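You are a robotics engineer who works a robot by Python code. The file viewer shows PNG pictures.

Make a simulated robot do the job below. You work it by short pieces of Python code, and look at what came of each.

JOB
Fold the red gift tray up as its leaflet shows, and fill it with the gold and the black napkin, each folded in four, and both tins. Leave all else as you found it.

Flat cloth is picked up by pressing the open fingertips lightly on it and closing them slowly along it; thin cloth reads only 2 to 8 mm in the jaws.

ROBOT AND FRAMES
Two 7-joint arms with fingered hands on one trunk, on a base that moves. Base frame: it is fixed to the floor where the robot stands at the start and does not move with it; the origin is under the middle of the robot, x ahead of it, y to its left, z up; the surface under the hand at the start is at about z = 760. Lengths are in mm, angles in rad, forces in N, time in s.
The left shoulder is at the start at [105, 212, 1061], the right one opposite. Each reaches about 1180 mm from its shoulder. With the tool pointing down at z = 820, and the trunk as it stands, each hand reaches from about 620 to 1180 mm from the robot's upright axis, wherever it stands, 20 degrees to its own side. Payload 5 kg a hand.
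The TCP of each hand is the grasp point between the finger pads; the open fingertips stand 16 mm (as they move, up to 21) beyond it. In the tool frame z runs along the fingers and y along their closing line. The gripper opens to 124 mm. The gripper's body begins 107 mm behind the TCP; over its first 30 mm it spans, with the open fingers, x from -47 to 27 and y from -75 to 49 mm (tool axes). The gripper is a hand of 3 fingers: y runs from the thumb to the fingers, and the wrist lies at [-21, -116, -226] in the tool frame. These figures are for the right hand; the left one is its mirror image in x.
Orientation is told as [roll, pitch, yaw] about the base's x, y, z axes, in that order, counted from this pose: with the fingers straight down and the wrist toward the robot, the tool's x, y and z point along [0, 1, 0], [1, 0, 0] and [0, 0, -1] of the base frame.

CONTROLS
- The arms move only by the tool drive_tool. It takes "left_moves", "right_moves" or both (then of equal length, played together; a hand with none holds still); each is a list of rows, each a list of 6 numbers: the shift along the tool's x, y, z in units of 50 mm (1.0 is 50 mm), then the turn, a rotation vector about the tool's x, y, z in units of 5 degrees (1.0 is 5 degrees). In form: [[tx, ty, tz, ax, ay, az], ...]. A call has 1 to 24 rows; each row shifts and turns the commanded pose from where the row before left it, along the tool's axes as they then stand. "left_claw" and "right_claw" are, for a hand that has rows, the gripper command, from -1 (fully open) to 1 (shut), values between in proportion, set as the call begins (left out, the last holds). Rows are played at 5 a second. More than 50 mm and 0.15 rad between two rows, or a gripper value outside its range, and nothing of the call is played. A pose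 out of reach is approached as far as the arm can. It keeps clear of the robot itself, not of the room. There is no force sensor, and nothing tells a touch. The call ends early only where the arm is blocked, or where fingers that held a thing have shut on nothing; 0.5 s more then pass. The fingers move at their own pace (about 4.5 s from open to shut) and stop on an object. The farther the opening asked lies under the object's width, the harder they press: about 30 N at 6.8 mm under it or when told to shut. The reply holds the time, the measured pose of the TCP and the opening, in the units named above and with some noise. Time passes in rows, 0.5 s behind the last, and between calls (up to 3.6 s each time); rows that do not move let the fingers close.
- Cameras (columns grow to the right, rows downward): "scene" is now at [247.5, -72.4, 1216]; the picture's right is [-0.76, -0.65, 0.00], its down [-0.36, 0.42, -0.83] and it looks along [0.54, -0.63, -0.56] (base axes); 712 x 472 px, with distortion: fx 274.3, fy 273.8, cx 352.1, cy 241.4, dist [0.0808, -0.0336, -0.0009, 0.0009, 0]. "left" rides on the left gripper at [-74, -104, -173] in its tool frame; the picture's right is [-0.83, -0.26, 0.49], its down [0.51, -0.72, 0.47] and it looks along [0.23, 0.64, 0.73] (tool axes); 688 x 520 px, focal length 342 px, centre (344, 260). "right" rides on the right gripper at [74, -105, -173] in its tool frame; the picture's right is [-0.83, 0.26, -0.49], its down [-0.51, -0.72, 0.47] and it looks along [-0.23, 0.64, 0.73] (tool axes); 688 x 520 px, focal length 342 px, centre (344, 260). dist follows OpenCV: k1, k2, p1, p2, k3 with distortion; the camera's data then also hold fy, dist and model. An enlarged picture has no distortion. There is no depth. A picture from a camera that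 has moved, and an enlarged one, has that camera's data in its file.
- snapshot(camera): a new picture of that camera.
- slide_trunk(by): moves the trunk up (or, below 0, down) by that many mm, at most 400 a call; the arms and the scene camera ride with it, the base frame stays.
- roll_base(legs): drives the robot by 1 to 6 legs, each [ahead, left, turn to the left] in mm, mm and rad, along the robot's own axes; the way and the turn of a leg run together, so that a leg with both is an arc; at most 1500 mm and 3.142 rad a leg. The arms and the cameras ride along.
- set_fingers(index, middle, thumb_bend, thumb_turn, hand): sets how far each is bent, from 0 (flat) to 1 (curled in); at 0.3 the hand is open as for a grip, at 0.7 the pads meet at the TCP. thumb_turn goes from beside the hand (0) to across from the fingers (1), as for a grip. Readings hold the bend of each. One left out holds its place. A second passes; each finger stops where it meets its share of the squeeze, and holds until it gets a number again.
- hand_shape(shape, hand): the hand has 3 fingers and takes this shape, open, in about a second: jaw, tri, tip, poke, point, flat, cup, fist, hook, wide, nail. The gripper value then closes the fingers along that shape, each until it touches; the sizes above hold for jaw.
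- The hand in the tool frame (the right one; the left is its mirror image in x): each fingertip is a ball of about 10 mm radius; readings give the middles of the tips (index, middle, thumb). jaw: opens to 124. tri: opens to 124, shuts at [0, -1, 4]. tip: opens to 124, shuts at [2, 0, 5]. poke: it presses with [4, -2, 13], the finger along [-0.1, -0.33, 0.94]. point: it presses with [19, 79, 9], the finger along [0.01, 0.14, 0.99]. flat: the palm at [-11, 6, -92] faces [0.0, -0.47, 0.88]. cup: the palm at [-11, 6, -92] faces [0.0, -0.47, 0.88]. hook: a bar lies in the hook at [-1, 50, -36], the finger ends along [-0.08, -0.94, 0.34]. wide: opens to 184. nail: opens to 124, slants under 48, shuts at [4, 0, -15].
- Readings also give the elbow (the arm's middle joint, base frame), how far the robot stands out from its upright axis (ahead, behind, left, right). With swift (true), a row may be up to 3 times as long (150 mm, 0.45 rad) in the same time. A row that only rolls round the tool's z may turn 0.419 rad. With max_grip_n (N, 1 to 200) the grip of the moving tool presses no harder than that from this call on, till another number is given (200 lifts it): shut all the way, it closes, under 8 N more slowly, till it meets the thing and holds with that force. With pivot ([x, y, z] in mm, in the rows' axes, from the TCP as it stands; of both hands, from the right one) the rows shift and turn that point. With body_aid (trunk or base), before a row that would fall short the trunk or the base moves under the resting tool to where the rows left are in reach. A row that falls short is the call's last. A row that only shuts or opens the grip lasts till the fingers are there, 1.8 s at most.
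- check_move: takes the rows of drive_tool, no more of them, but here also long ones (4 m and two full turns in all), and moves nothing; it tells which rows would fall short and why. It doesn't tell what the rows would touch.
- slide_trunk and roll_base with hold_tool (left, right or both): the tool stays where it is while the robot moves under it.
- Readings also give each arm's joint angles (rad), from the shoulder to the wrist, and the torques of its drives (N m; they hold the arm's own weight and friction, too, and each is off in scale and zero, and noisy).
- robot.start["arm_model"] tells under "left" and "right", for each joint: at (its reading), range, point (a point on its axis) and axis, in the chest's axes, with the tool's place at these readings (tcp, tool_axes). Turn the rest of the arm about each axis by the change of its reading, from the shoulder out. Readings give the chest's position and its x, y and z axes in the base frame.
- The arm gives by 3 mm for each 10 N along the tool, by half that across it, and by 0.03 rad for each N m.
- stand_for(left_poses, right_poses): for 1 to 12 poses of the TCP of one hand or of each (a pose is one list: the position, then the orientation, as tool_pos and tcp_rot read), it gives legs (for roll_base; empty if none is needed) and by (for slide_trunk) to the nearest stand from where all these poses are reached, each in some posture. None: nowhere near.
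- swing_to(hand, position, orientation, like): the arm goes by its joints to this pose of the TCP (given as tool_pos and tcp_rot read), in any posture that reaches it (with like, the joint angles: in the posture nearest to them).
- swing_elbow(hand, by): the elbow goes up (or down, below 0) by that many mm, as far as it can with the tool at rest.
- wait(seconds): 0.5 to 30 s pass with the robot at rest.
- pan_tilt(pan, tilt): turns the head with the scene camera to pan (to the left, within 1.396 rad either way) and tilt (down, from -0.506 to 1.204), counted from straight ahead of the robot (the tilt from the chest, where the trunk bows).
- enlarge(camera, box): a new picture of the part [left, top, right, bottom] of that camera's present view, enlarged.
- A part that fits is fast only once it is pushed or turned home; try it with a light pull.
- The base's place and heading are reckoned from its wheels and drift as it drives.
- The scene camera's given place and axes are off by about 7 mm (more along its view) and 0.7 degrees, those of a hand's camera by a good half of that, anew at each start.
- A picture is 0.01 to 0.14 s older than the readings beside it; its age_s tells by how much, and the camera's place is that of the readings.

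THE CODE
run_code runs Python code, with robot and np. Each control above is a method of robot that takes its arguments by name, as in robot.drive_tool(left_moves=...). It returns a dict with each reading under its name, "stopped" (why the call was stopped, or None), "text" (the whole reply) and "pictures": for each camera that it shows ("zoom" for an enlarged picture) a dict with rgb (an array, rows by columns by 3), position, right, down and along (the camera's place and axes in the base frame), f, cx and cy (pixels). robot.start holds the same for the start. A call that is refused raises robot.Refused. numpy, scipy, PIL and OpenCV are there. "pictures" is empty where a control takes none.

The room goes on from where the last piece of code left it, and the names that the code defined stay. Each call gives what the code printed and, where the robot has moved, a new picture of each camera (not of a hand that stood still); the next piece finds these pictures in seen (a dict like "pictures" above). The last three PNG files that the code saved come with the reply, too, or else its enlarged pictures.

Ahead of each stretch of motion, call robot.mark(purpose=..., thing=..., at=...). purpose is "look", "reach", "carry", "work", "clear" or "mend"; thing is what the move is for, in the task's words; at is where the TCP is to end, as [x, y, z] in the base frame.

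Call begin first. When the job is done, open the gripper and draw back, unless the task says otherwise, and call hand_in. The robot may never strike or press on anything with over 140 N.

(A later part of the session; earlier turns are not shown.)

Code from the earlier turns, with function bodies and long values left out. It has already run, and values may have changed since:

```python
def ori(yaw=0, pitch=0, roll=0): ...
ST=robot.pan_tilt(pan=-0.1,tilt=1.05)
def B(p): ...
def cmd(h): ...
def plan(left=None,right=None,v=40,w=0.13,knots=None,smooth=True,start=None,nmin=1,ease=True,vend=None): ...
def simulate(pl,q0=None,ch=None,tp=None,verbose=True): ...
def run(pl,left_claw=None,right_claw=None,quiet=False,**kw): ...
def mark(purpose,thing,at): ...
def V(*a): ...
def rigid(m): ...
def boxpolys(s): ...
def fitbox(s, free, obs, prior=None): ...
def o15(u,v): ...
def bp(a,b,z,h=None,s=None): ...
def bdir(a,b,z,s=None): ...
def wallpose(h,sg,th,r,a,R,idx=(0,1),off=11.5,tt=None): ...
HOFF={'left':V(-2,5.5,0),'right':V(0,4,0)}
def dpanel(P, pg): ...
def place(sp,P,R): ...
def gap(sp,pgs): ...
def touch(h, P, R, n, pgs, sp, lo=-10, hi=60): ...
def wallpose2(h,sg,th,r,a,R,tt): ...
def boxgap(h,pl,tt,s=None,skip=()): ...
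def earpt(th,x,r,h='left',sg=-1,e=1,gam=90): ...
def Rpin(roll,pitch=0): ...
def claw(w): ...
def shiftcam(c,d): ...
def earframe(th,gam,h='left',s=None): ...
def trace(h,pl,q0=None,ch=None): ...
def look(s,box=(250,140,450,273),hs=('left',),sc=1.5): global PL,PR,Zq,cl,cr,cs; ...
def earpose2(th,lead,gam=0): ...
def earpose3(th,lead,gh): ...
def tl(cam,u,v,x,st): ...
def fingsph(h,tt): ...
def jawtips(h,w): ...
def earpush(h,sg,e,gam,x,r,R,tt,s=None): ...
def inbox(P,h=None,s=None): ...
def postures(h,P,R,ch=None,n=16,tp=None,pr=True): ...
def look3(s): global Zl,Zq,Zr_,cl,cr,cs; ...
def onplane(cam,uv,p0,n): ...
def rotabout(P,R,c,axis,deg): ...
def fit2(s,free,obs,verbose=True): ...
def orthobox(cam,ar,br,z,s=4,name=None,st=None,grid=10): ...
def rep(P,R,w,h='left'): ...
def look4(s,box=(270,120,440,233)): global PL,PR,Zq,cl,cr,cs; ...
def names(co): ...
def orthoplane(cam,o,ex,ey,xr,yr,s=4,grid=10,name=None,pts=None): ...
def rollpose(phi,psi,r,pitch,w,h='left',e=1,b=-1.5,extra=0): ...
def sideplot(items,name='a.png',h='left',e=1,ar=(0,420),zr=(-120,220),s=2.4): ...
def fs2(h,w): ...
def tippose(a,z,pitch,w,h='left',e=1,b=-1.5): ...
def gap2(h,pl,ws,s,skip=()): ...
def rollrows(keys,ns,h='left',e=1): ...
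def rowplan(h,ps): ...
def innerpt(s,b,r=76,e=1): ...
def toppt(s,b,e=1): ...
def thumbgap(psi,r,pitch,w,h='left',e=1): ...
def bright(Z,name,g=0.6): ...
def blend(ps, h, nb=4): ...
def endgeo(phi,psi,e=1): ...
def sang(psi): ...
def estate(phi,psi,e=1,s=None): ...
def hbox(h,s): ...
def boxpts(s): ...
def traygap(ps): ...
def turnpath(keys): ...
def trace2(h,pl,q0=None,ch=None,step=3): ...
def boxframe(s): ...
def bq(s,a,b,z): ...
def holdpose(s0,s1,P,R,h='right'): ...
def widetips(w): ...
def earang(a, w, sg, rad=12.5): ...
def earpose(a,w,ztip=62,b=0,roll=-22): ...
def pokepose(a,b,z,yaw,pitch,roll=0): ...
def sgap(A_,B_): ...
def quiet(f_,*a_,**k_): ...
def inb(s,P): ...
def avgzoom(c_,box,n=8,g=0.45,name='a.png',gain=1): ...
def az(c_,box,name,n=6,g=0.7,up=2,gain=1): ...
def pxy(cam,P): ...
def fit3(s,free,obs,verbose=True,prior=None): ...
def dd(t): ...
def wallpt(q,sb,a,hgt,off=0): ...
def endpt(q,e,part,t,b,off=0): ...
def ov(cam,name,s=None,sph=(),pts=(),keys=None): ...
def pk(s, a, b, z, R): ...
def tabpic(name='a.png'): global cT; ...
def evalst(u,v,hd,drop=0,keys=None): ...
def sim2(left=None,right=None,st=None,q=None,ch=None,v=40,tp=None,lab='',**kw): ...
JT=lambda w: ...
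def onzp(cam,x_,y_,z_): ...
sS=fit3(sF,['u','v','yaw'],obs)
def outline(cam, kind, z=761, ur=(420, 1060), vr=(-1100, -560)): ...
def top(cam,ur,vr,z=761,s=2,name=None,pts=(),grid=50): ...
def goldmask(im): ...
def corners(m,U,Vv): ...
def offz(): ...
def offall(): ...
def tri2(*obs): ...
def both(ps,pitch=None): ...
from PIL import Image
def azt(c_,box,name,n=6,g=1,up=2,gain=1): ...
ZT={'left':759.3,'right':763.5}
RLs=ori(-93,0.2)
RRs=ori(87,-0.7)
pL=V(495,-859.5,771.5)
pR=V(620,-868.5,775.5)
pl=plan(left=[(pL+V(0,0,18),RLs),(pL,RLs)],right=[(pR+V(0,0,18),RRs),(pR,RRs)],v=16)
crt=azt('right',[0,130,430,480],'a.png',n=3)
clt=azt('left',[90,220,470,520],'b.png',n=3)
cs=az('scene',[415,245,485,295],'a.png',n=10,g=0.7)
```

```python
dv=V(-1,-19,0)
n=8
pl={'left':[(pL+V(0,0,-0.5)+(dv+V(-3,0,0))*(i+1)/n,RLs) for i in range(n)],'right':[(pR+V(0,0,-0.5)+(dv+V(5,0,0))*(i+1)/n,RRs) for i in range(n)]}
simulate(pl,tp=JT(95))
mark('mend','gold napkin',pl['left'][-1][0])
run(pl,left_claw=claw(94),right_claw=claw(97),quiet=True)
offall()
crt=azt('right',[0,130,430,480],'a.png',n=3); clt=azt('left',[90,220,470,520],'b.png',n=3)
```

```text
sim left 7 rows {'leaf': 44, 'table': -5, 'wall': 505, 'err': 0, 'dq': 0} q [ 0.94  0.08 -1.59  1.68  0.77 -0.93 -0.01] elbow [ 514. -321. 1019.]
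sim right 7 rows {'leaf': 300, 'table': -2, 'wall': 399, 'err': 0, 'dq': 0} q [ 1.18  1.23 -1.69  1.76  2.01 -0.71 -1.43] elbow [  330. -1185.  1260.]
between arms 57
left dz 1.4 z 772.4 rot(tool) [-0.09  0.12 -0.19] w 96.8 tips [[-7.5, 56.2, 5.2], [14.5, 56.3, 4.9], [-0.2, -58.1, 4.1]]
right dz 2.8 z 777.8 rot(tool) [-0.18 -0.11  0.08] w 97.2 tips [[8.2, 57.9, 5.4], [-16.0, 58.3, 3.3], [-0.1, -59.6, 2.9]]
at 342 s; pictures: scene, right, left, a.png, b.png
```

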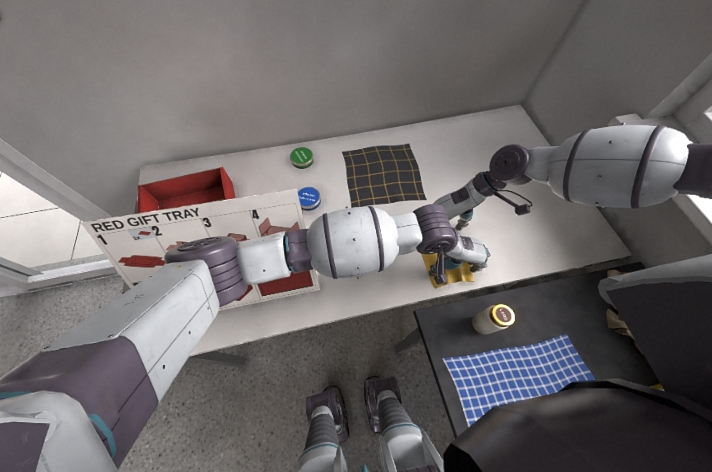

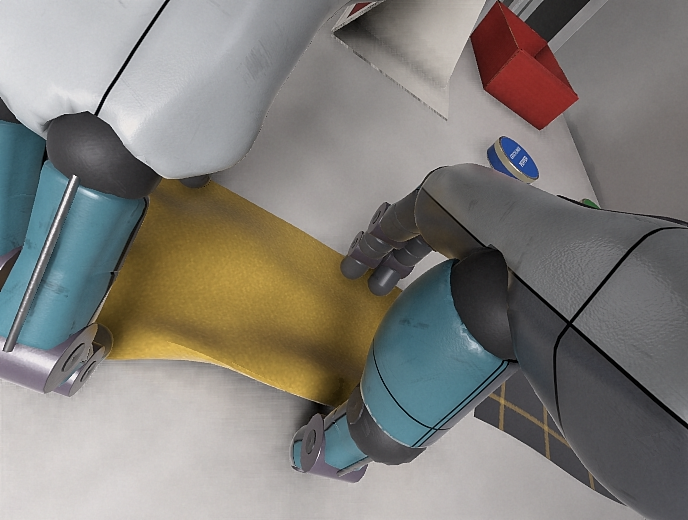

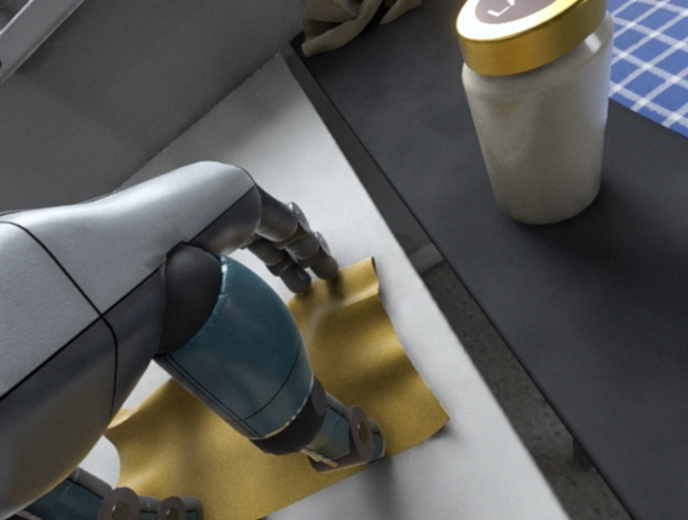

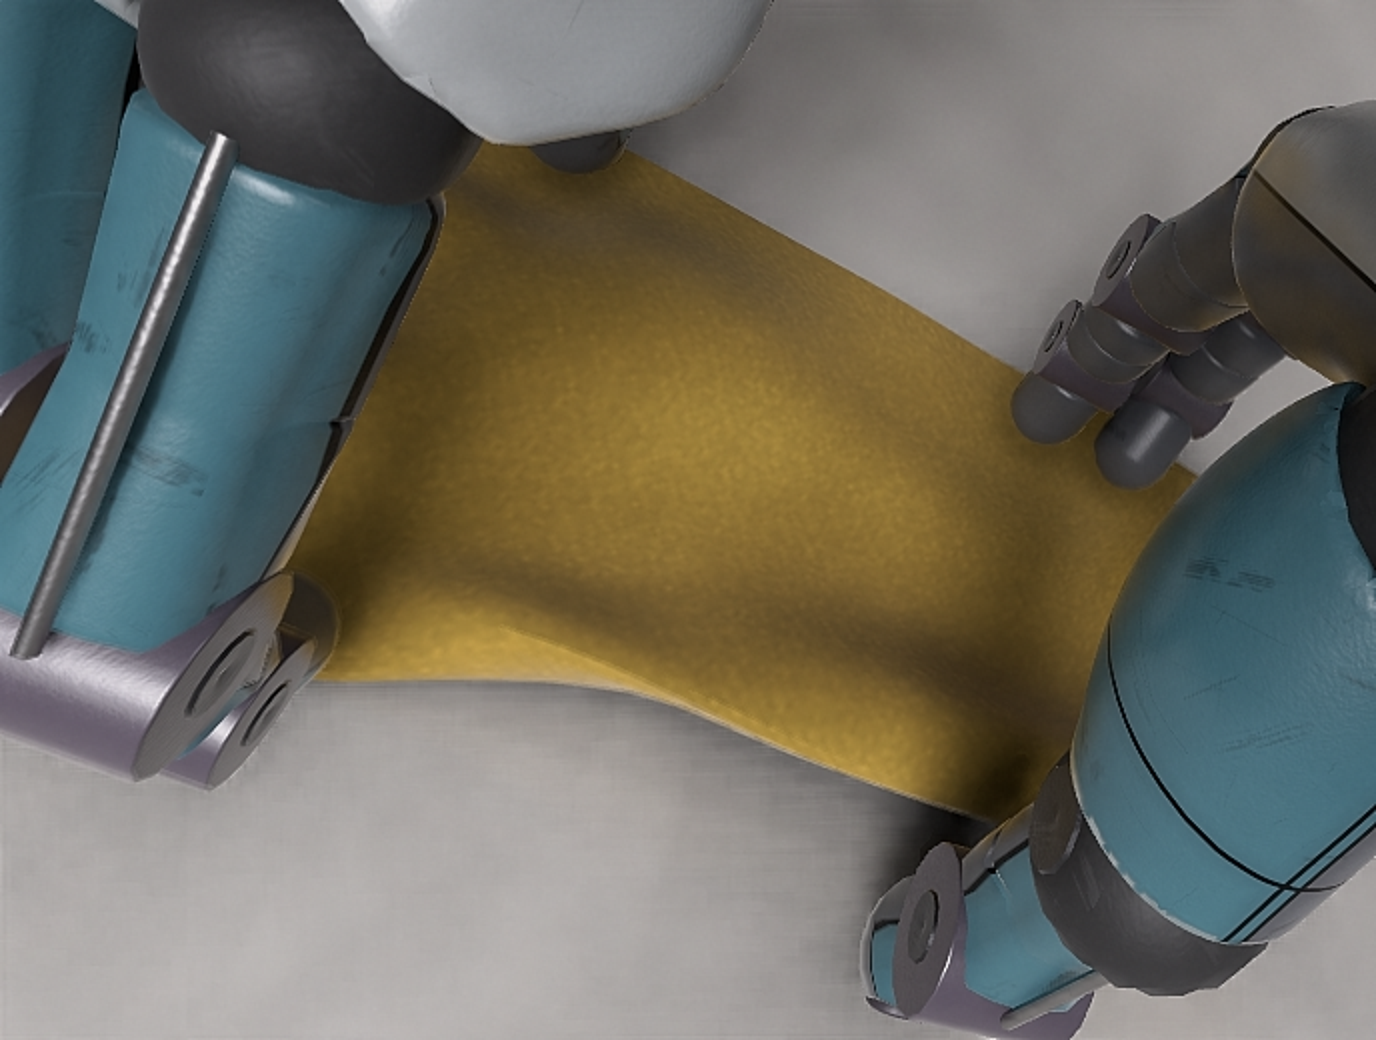

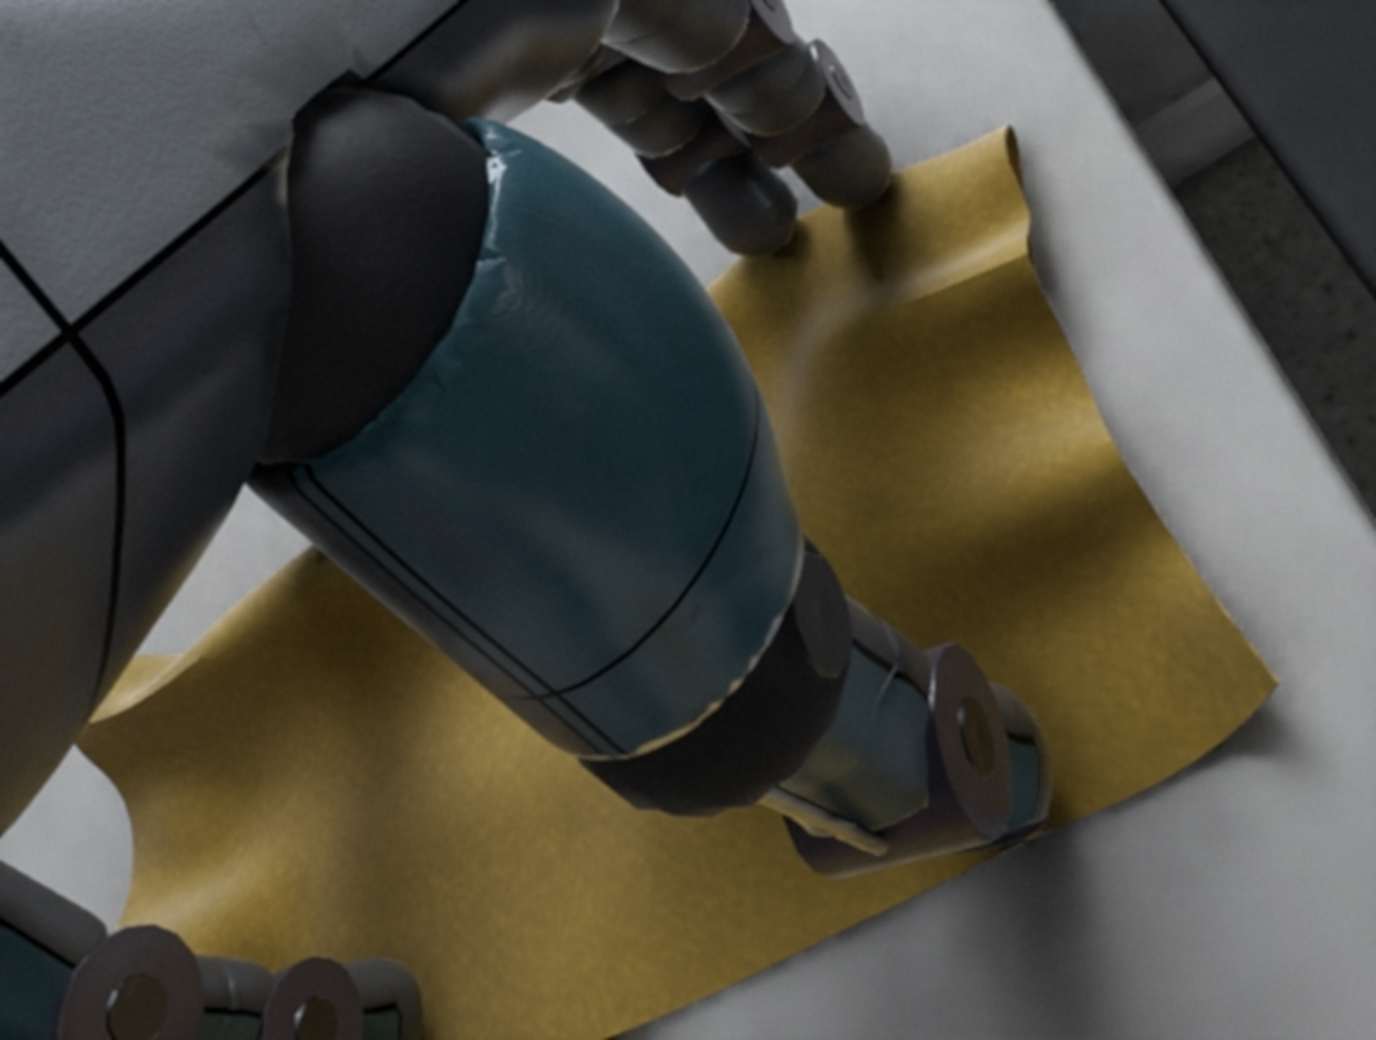

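```python
PL,RL=cmd('left'); PR,RR=cmd('right')
ST0={h:cmd(h) for h in ('left','right')}
pl=plan(left=[(PL+V(0,0,18),RL),(V(505,-872,830),ori(-85,0)),(V(525,-865,870),ori(-70,0))],right=[(PR+V(0,0,18),RR),(V(660,-905,850),RR),(V(745,-940,880),ori(87,-0.3))],v=35)
simulate(pl,tp=JT(70))
for yaw in (-3,):
    print('postures at centre');postures('left',V(570,-868,775),ori(yaw,0),tp=jawtips('left',45))
```

```text
sim left 7 rows {'leaf': 47, 'table': -4, 'wall': 505, 'err': 0, 'dq': 1} q [ 0.92  0.1  -1.45  1.88  0.51 -1.22  0.44] elbow [ 511. -313. 1016.]
sim right 7 rows {'leaf': 329, 'table': 2, 'wall': 278, 'err': 0, 'dq': 1} q [ 1.34  1.18 -1.58  1.54  2.11 -1.   -1.47] elbow [  370. -1174.  1279.]
between arms 63
postures at centre
70 [ 1.56 -0.35 -2.26  1.6   0.75 -1.34  2.3 ] [ 608. -515. 1259.] {'leaf': 158, 'table': -1, 'wall': 422}
90 [ 1.35 -0.21 -2.07  1.6   0.54 -1.5   2.09] [ 599. -457. 1170.] {'leaf': 85, 'table': -1, 'wall': 431}
110 [ 1.12 -0.12 -1.85  1.6   0.31 -1.61  1.85] [ 557. -417. 1082.] {'leaf': 50, 'table': -1, 'wall': 473}
120 [ 1.01 -0.09 -1.74  1.6   0.19 -1.64  1.73] [ 525. -405. 1041.] {'leaf': 58, 'table': -1, 'wall': 476}
130 [ 0.88 -0.08 -1.62  1.6   0.06 -1.66  1.6 ] [ 488. -399. 1004.] {'leaf': 74, 'table': -1, 'wall': 476}
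140 [ 0.76 -0.08 -1.5   1.6  -0.07 -1.66  1.47] [ 445. -399.  972.] {'leaf': 96, 'table': -1, 'wall': 476}
150 [ 0.64 -0.1  -1.39  1.6  -0.19 -1.64  1.34] [ 399. -404.  946.] {'leaf': 124, 'table': -1, 'wall': 476}
at 342 s; pictures: none, as the robot has not moved
```

```python
mark('clear','gold napkin',V(525,-865,870))
run(pl,left_claw=claw(60),right_claw=claw(40),quiet=True)
crt=azt('right',[0,90,330,400],'a.png',n=3); clt=azt('left',[150,220,560,520],'b.png',n=3)
cs=az('scene',[400,190,510,300],'c.png',n=6,g=0.8)
```

```text
at 345 s; pictures: scene, right, left, a.png, b.png, c.png
```

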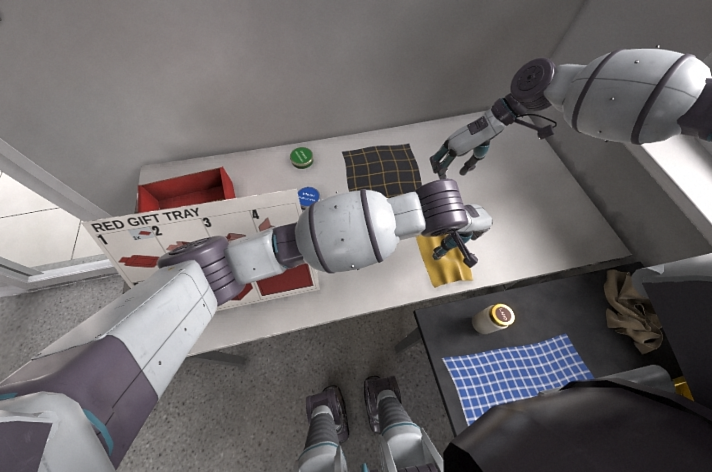

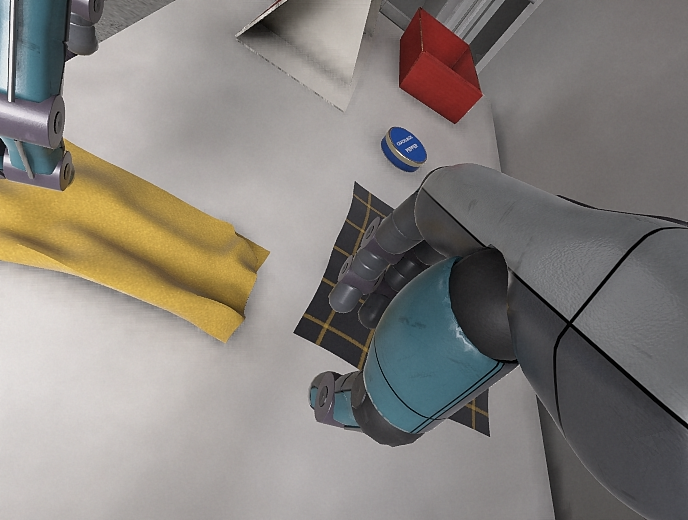

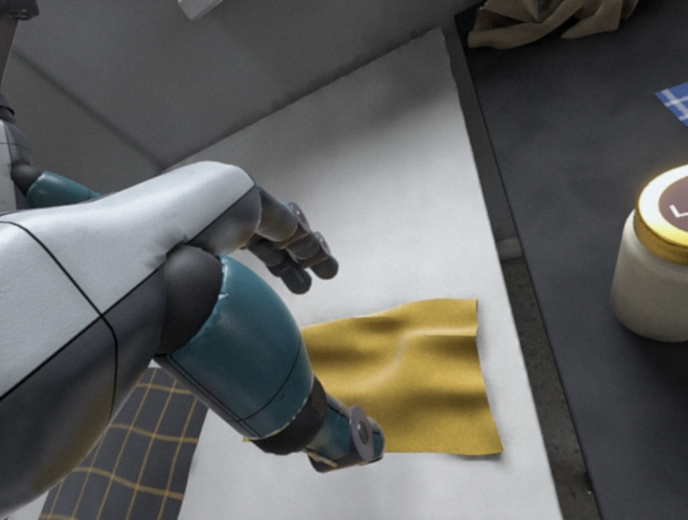

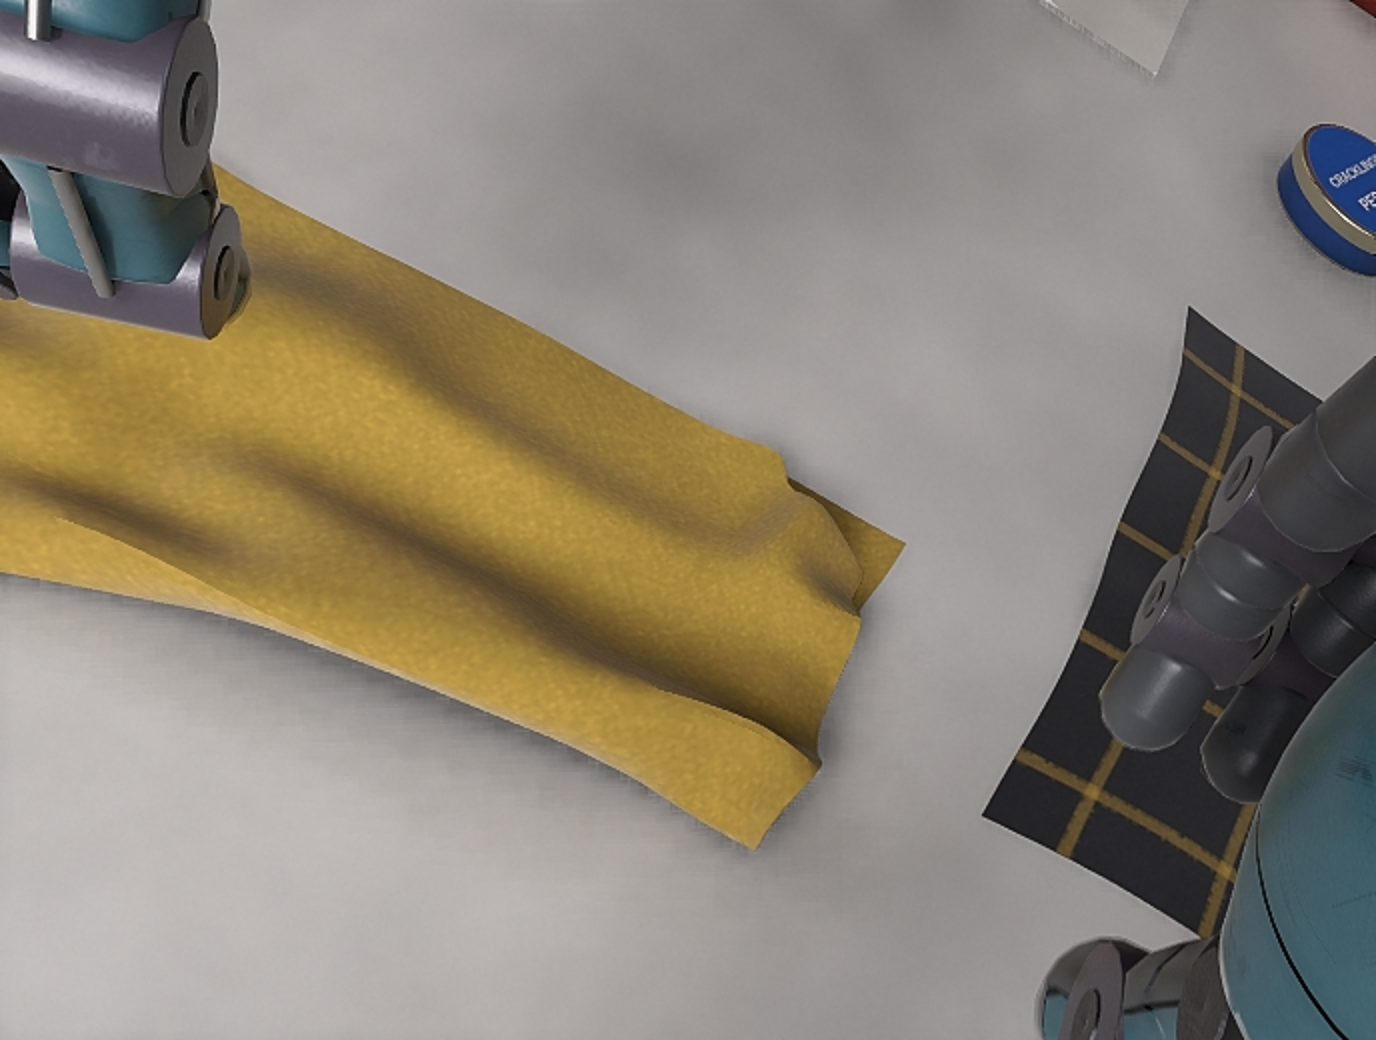

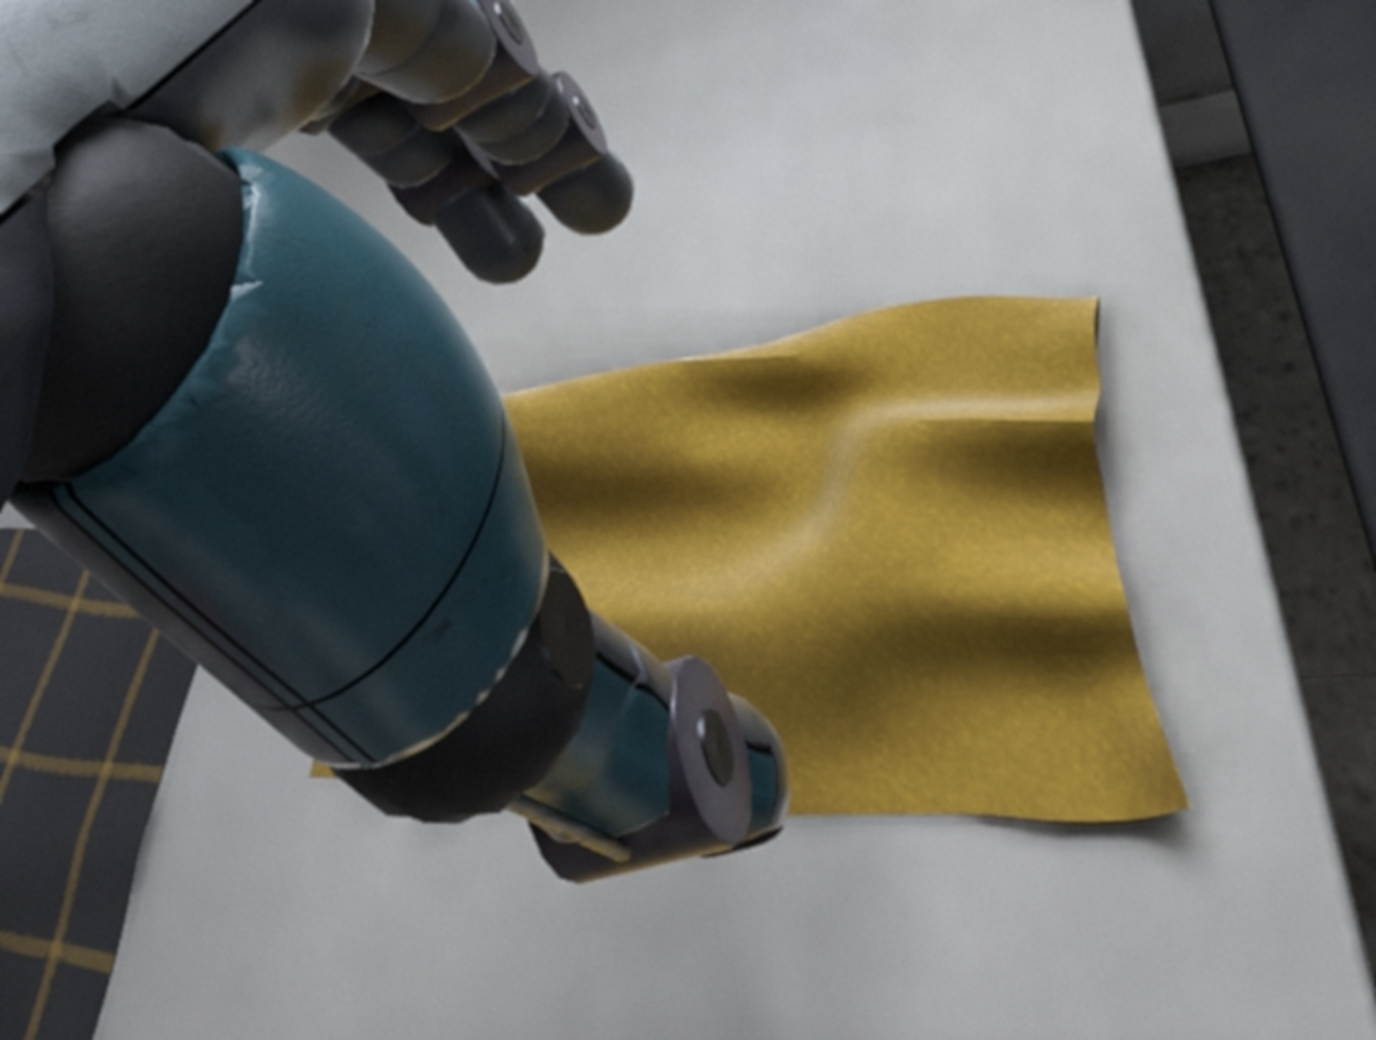

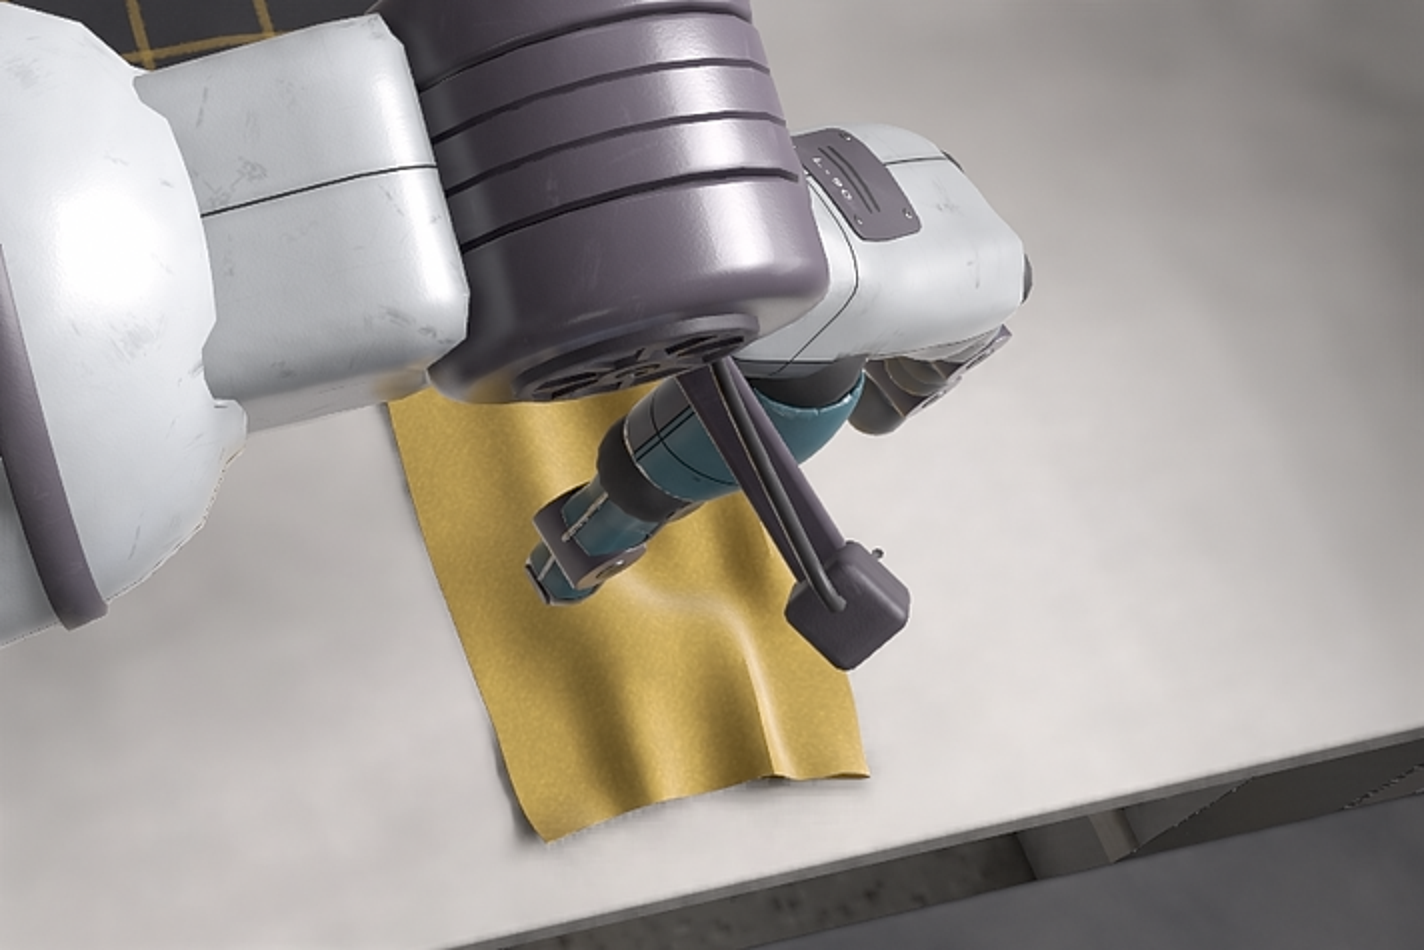

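```python
top(crt,(420,740),(-960,-780),z=763,s=4,name='t1.png',grid=20)
top(clt,(420,740),(-960,-780),z=759,s=4,name='t2.png',grid=20)
a=Image.open('t1.png');b=Image.open('t2.png')
im=Image.new('RGB',(a.size[0]*2,a.size[1]));im.paste(a,(0,0));im.paste(b,(a.size[0],0));
c1=azt('right',[195,200,285,290],'a.png',n=6)
c2=azt('left',[420,410,520,480],'b.png',n=6,g=0.7)
im.save('t.png')
```

```text
at 348 s; pictures: a.png, b.png, t.png
```

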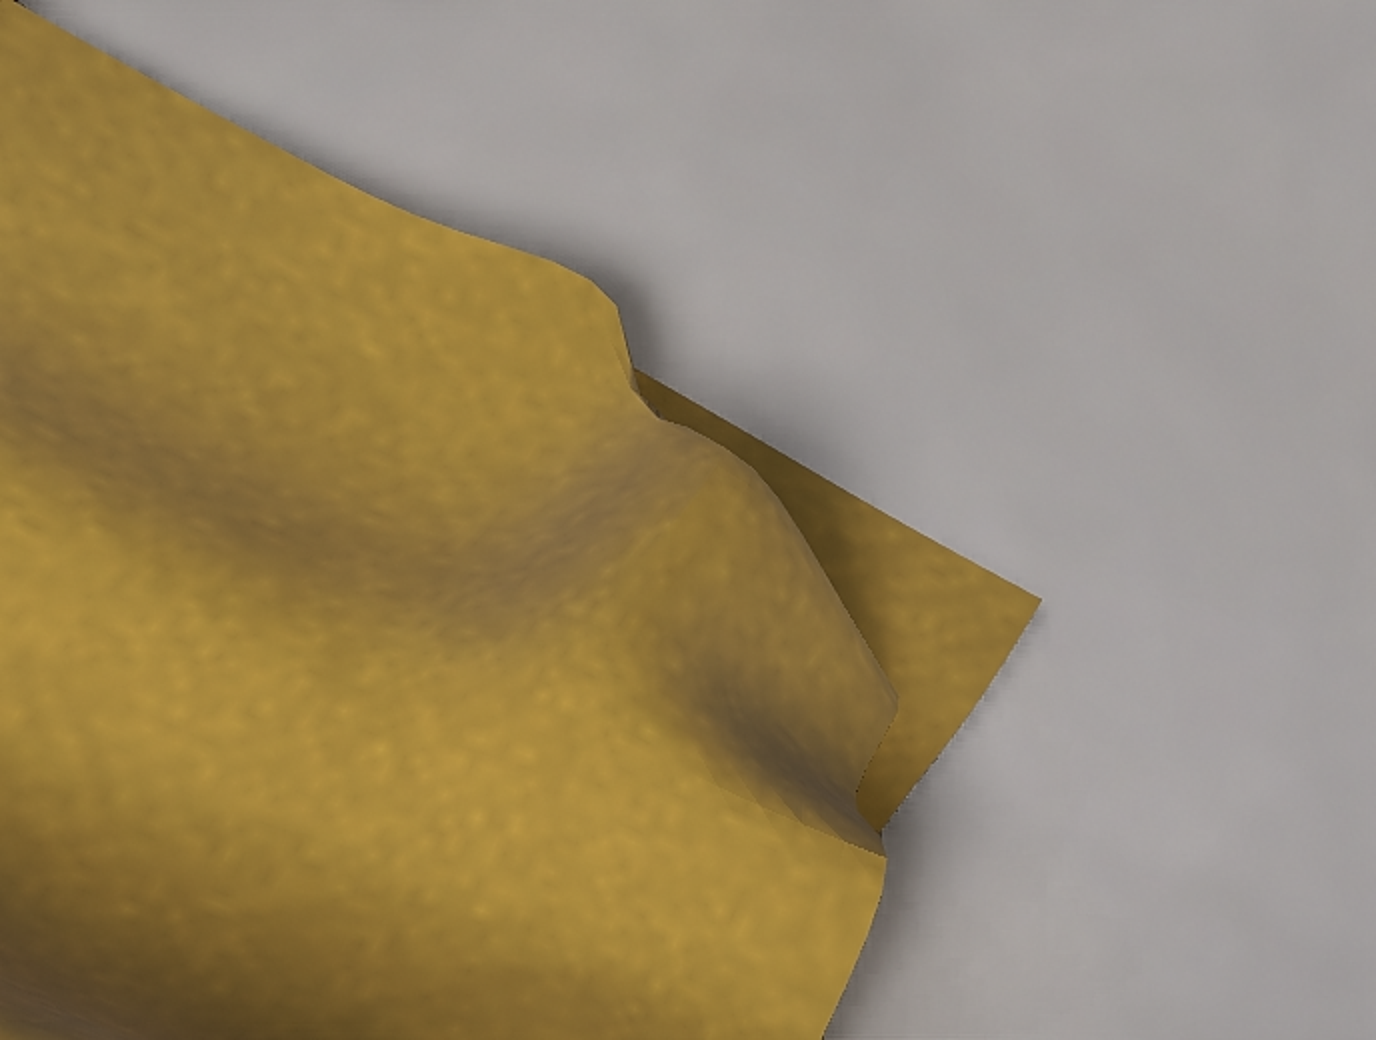

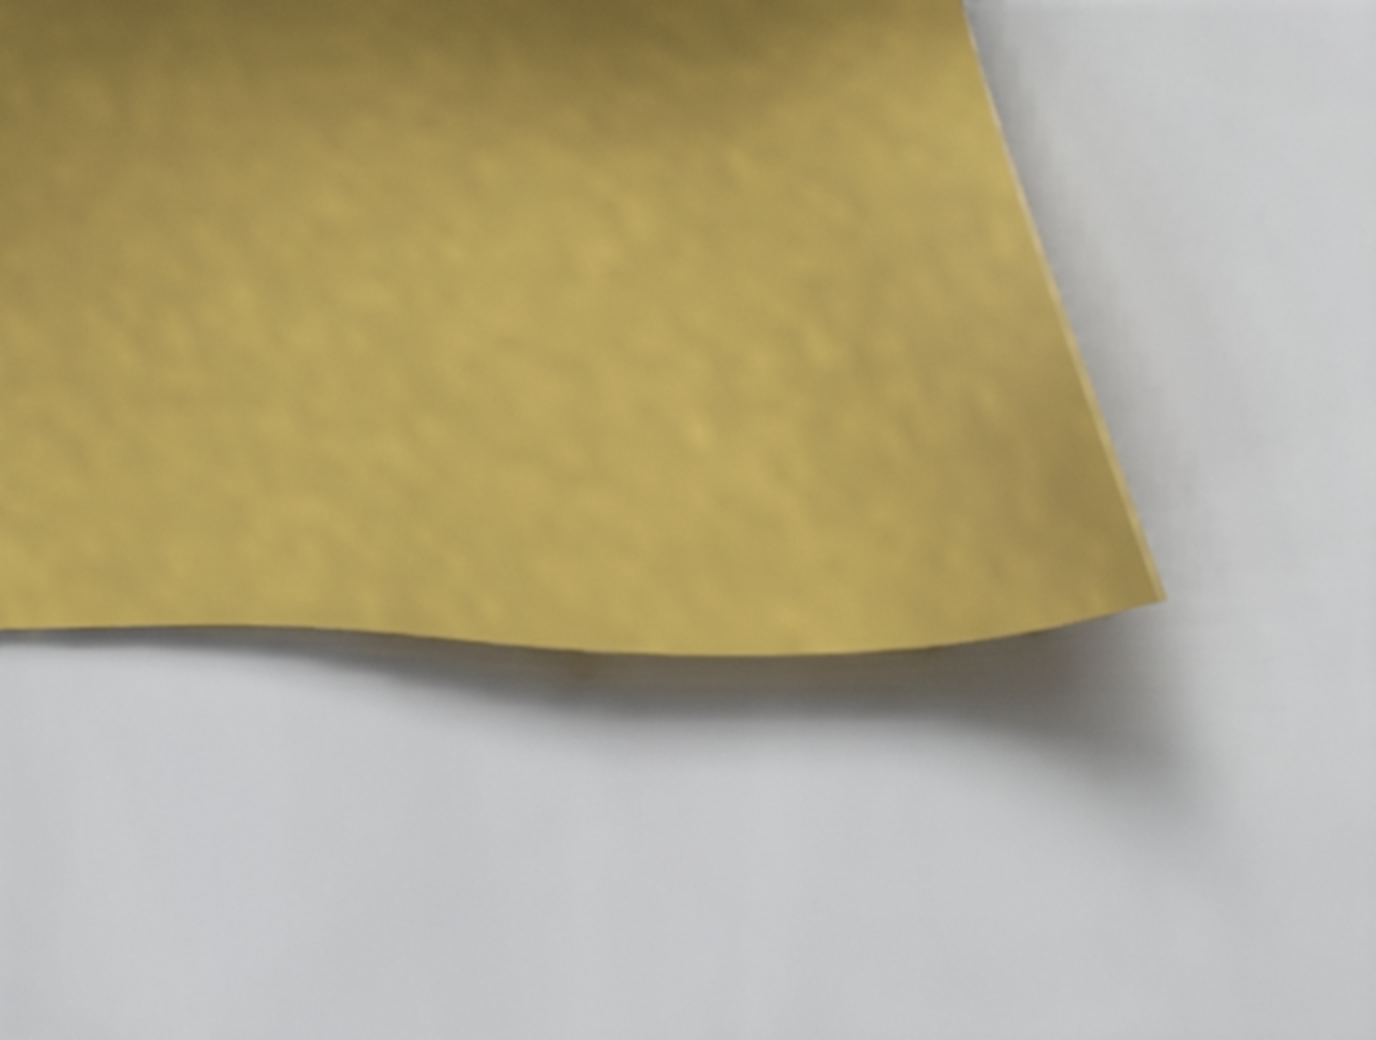

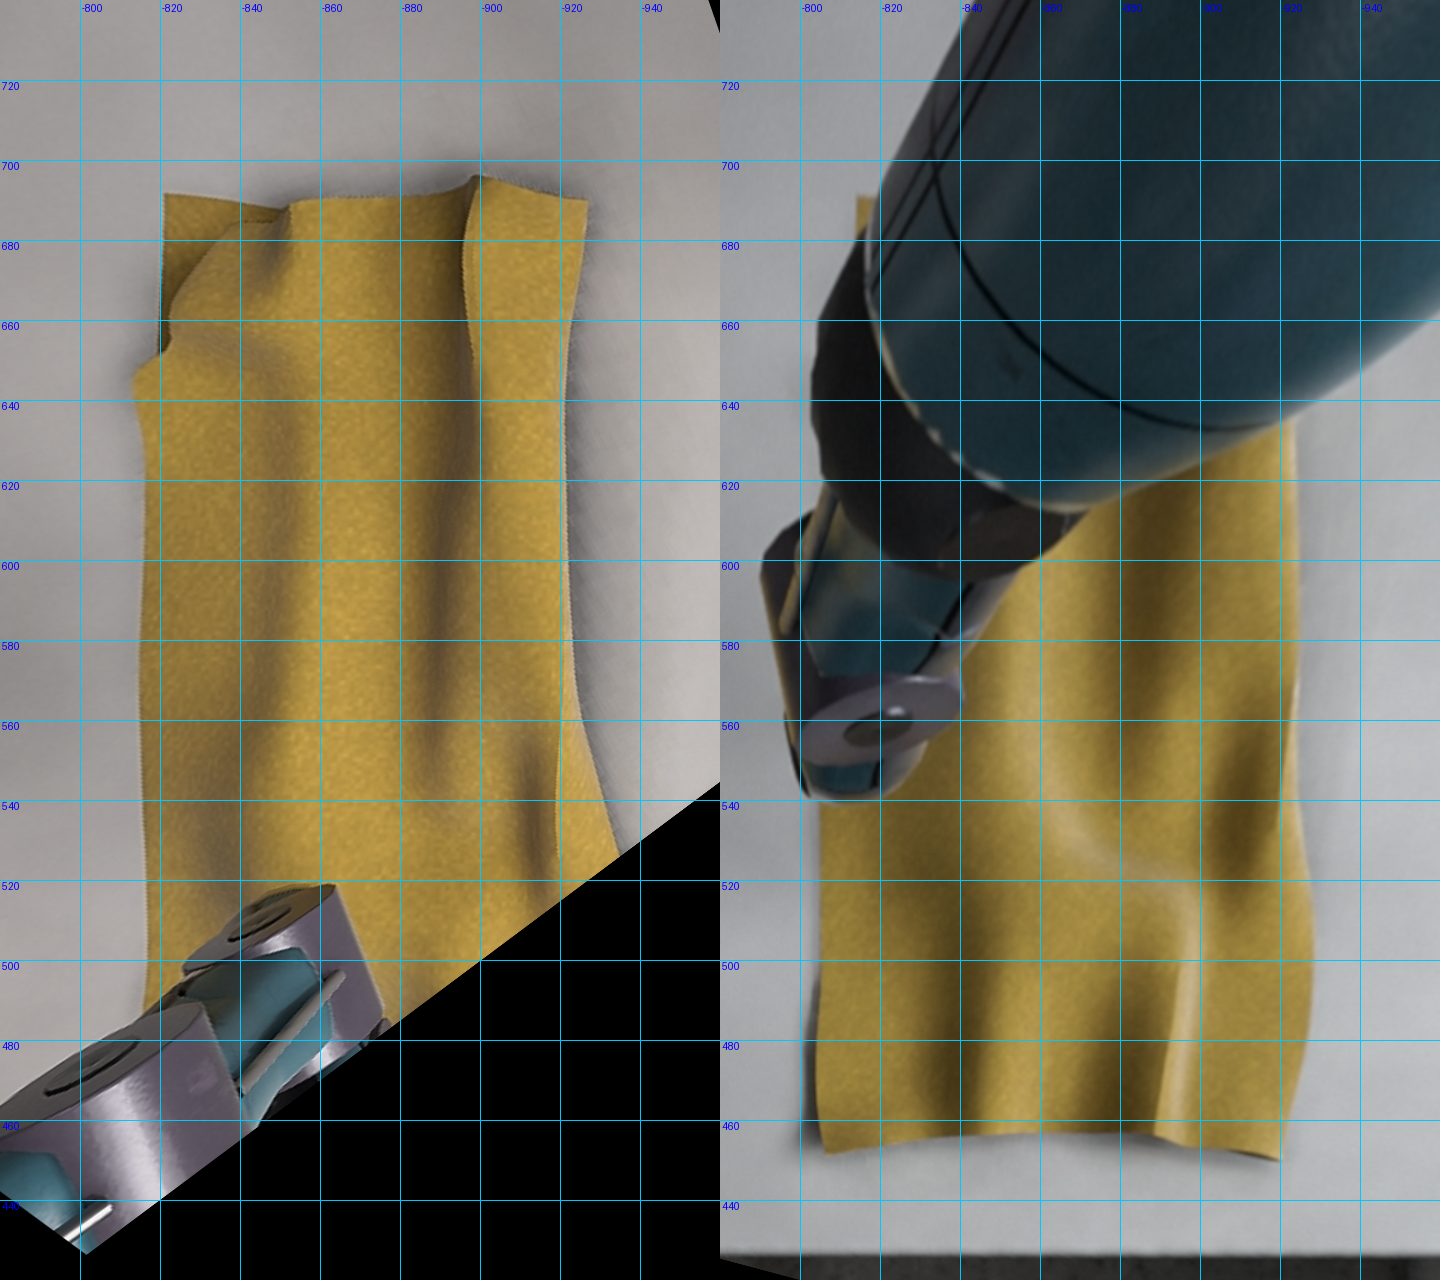

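```python
print([j['range'] for j in robot.start['arm_model']['left']['joints']] if 'joints' in robot.start['arm_model']['left'] else robot.start['arm_model']['left'])
print(ST['left_joints'] if 'left_joints' in ST else [k for k in ST])
print(sS)
o1=postures('left',V(571,-866,815),ori(-1,0),tp=jawtips('left',40))
print('tray');o2=postures('left',V(862,-150,790),ori(-83,10),tp=jawtips('left',0))
```

```text
{'at': [2.27992, 0.45571, -1.4563, 2.10644, 1.03515, -1.7003, 1.59069], 'range': [[-1.15192, 2.96706], [-0.40143, 2.56563], [-2.56563, 2.56563], [0.03491, 2.51327], [-2.86234, 2.86234], [-2.00713, 2.00713], [-3.00197, 3.00197]], 'point': [[20.0, 127.9, 0.0], [20.0, 211.7, 0.0], [117.8, 274.9, 83.9], [355.3, 390.3, 293.1], [363.1, 247.4, 320.9], [325.2, -50.5, 327.2], [378.2, -50.4, 312.5]], 'axis': [[0.0, -1.0, 0.0], [-0.6512, 0.0, 0.7589], [-0.6815, -0.4401, -0.5847], [0.6851, -0.1026, -0.7212], [0.1264, 0.9918, -0.021], [-0.2673, 0.0136, -0.9635], [-0.9636, -0.0017, 0.2674]], 'slides': [False, False, False, False, False, False, False], 'tcp': [554.4, -71.7, 218.9], 'tool_axes': [[-0.0033, 1.0, -0.0055], [0.7934, 0.006, 0.6087], [0.6087, -0.0024, -0.7934]]}
['stopped', 'text', 'clock', 'left_tool_pos', 'left_tcp_rot', 'left_width', 'left_shape', 'left_bend', 'left_fingertips', 'left_joint angles', 'left_joint torques', 'left_elbow', 'right_tool_pos', 'right_tcp_rot', 'right_width', 'right_shape', 'right_bend', 'right_fingertips', 'right_joint angles', 'right_joint torques', 'right_elbow', "left joints allow a turn about the tool's z of", "right joints allow a turn about the tool's z of", 'trunk travel left (down, up)', 'robot x, y, heading', 'stands out', 'chest position', 'chest axes', 'head pan, tilt', 'pictures']
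{'u': 853.2198143436334, 'v': -162.54054229840295, 'z': 762, 'yaw': 5.702283920894004, 'tilt': 0, 'lean': 0, 'W+1': 90, 'W-1': 87, 'O-1': 90, 'S-1': 90, 'I-1': 90, 'E+1-1': 90, 'E-1-1': 90, 'E+1+1': 90, 'E-1+1': 90, 'O+1': 90, 'S+1': 92, 'I+1': 88}
70 [ 1.61 -0.33 -2.21  1.66  0.8  -1.39  2.31] [ 616. -510. 1286.] {'leaf': 172, 'table': 39, 'wall': 414}
90 [ 1.39 -0.2  -2.02  1.66  0.59 -1.56  2.11] [ 609. -455. 1191.] {'leaf': 101, 'table': 39, 'wall': 421}
110 [ 1.16 -0.12 -1.81  1.66  0.35 -1.69  1.87] [ 568. -418. 1097.] {'leaf': 48, 'table': 39, 'wall': 462}
120 [ 1.03 -0.1  -1.7   1.66  0.22 -1.73  1.74] [ 536. -407. 1054.] {'leaf': 55, 'table': 39, 'wall': 476}
130 [ 0.91 -0.09 -1.59  1.66  0.09 -1.75  1.61] [ 498. -402. 1014.] {'leaf': 70, 'table': 39, 'wall': 476}
140 [ 0.79 -0.09 -1.48  1.66 -0.05 -1.75  1.47] [ 455. -404.  980.] {'leaf': 92, 'table': 39, 'wall': 476}
150 [ 0.66 -0.11 -1.37  1.66 -0.18 -1.73  1.34] [ 408. -411.  953.] {'leaf': 120, 'table': 39, 'wall': 476}
tray
30 [ 1.67  0.73 -2.55  1.    0.19  0.96  0.93] [ 555.  -23. 1308.] {'leaf': 59, 'table': 14, 'wall': 174}
40 [ 1.48  0.85 -2.05  1.    2.84 -0.97 -1.97] [ 511.   13. 1259.] {'leaf': 46, 'table': 13, 'wall': 174}
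50 [ 1.56  0.81 -2.24  1.   -0.12  0.96  1.08] [ 527.    3. 1279.] {'leaf': 52, 'table': 14, 'wall': 174}
60 [ 1.46  0.85 -2.01  1.   -0.33  0.98  1.19] [ 508.   15. 1254.] {'leaf': 45, 'table': 14, 'wall': 174}
70 [ 1.34  0.88 -1.76  1.    2.61 -1.02 -1.86] [ 490.   22. 1228.] {'leaf': 38, 'table': 14, 'wall': 174}
70 [ 1.34  0.88 -1.76  1.   -0.54  1.02  1.28] [ 490.   22. 1228.] {'leaf': 38, 'table': 14, 'wall': 174}
80 [ 1.21  0.88 -1.51  1.    2.41 -1.07 -1.78] [ 474.   23. 1200.] {'leaf': 30, 'table': 14, 'wall': 174}
80 [ 1.21  0.88 -1.51  1.   -0.73  1.07  1.36] [ 473.   23. 1200.] {'leaf': 30, 'table': 14, 'wall': 174}
90 [ 1.09  0.87 -1.26  1.    2.23 -1.13 -1.71] [ 459.   20. 1170.] {'leaf': 21, 'table': 14, 'wall': 174}
90 [ 1.09  0.87 -1.26  1.   -0.91  1.13  1.43] [ 459.   20. 1170.] {'leaf': 21, 'table': 14, 'wall': 174}
100 [ 0.98  0.84 -1.02  1.    2.06 -1.2  -1.66] [ 447.   11. 1141.] {'leaf': 12, 'table': 14, 'wall': 174}
100 [ 0.98  0.84 -1.02  1.   -1.08  1.2   1.48] [ 447.   11. 1141.] {'leaf': 12, 'table': 14, 'wall': 174}
110 [ 0.89  0.79 -0.8   1.    1.9  -1.28 -1.63] [ 438.   -3. 1113.] {'leaf': 2, 'table': 14, 'wall': 174}
110 [ 0.89  0.79 -0.8   1.   -1.25  1.28  1.51] [ 438.   -3. 1113.] {'leaf': 2, 'table': 14, 'wall': 174}
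120 [ 0.82  0.73 -0.6   1.    1.74 -1.37 -1.61] [ 432.  -21. 1086.] {'leaf': -8, 'table': 14, 'wall': 174}
120 [ 0.82  0.73 -0.6   1.   -1.4   1.37  1.54] [ 432.  -21. 1086.] {'leaf': -8, 'table': 14, 'wall': 174}
130 [ 0.77  0.66 -0.41  1.    1.59 -1.45 -1.6 ] [ 430.  -43. 1062.] {'leaf': -18, 'table': 14, 'wall': 174}
130 [ 0.77  0.66 -0.41  1.   -1.56  1.45  1.54] [ 430.  -43. 1062.] {'leaf': -18, 'table': 14, 'wall': 174}
140 [ 0.73  0.58 -0.24  1.    1.43 -1.54 -1.6 ] [ 430.  -69. 1041.] {'leaf': -29, 'table': 14, 'wall': 174}
140 [ 0.73  0.58 -0.24  1.   -1.71  1.54  1.54] [ 430.  -69. 1041.] {'leaf': -29, 'table': 14, 'wall': 174}
150 [ 0.72  0.5  -0.07  1.    1.28 -1.62 -1.62] [ 434.  -96. 1025.] {'leaf': -43, 'table': 14, 'wall': 174}
150 [ 0.72  0.5  -0.07  1.   -1.86  1.62  1.52] [ 434.  -96. 1025.] {'leaf': -43, 'table': 14, 'wall': 174}
at 348 s; pictures: none, as the robot has not moved
```

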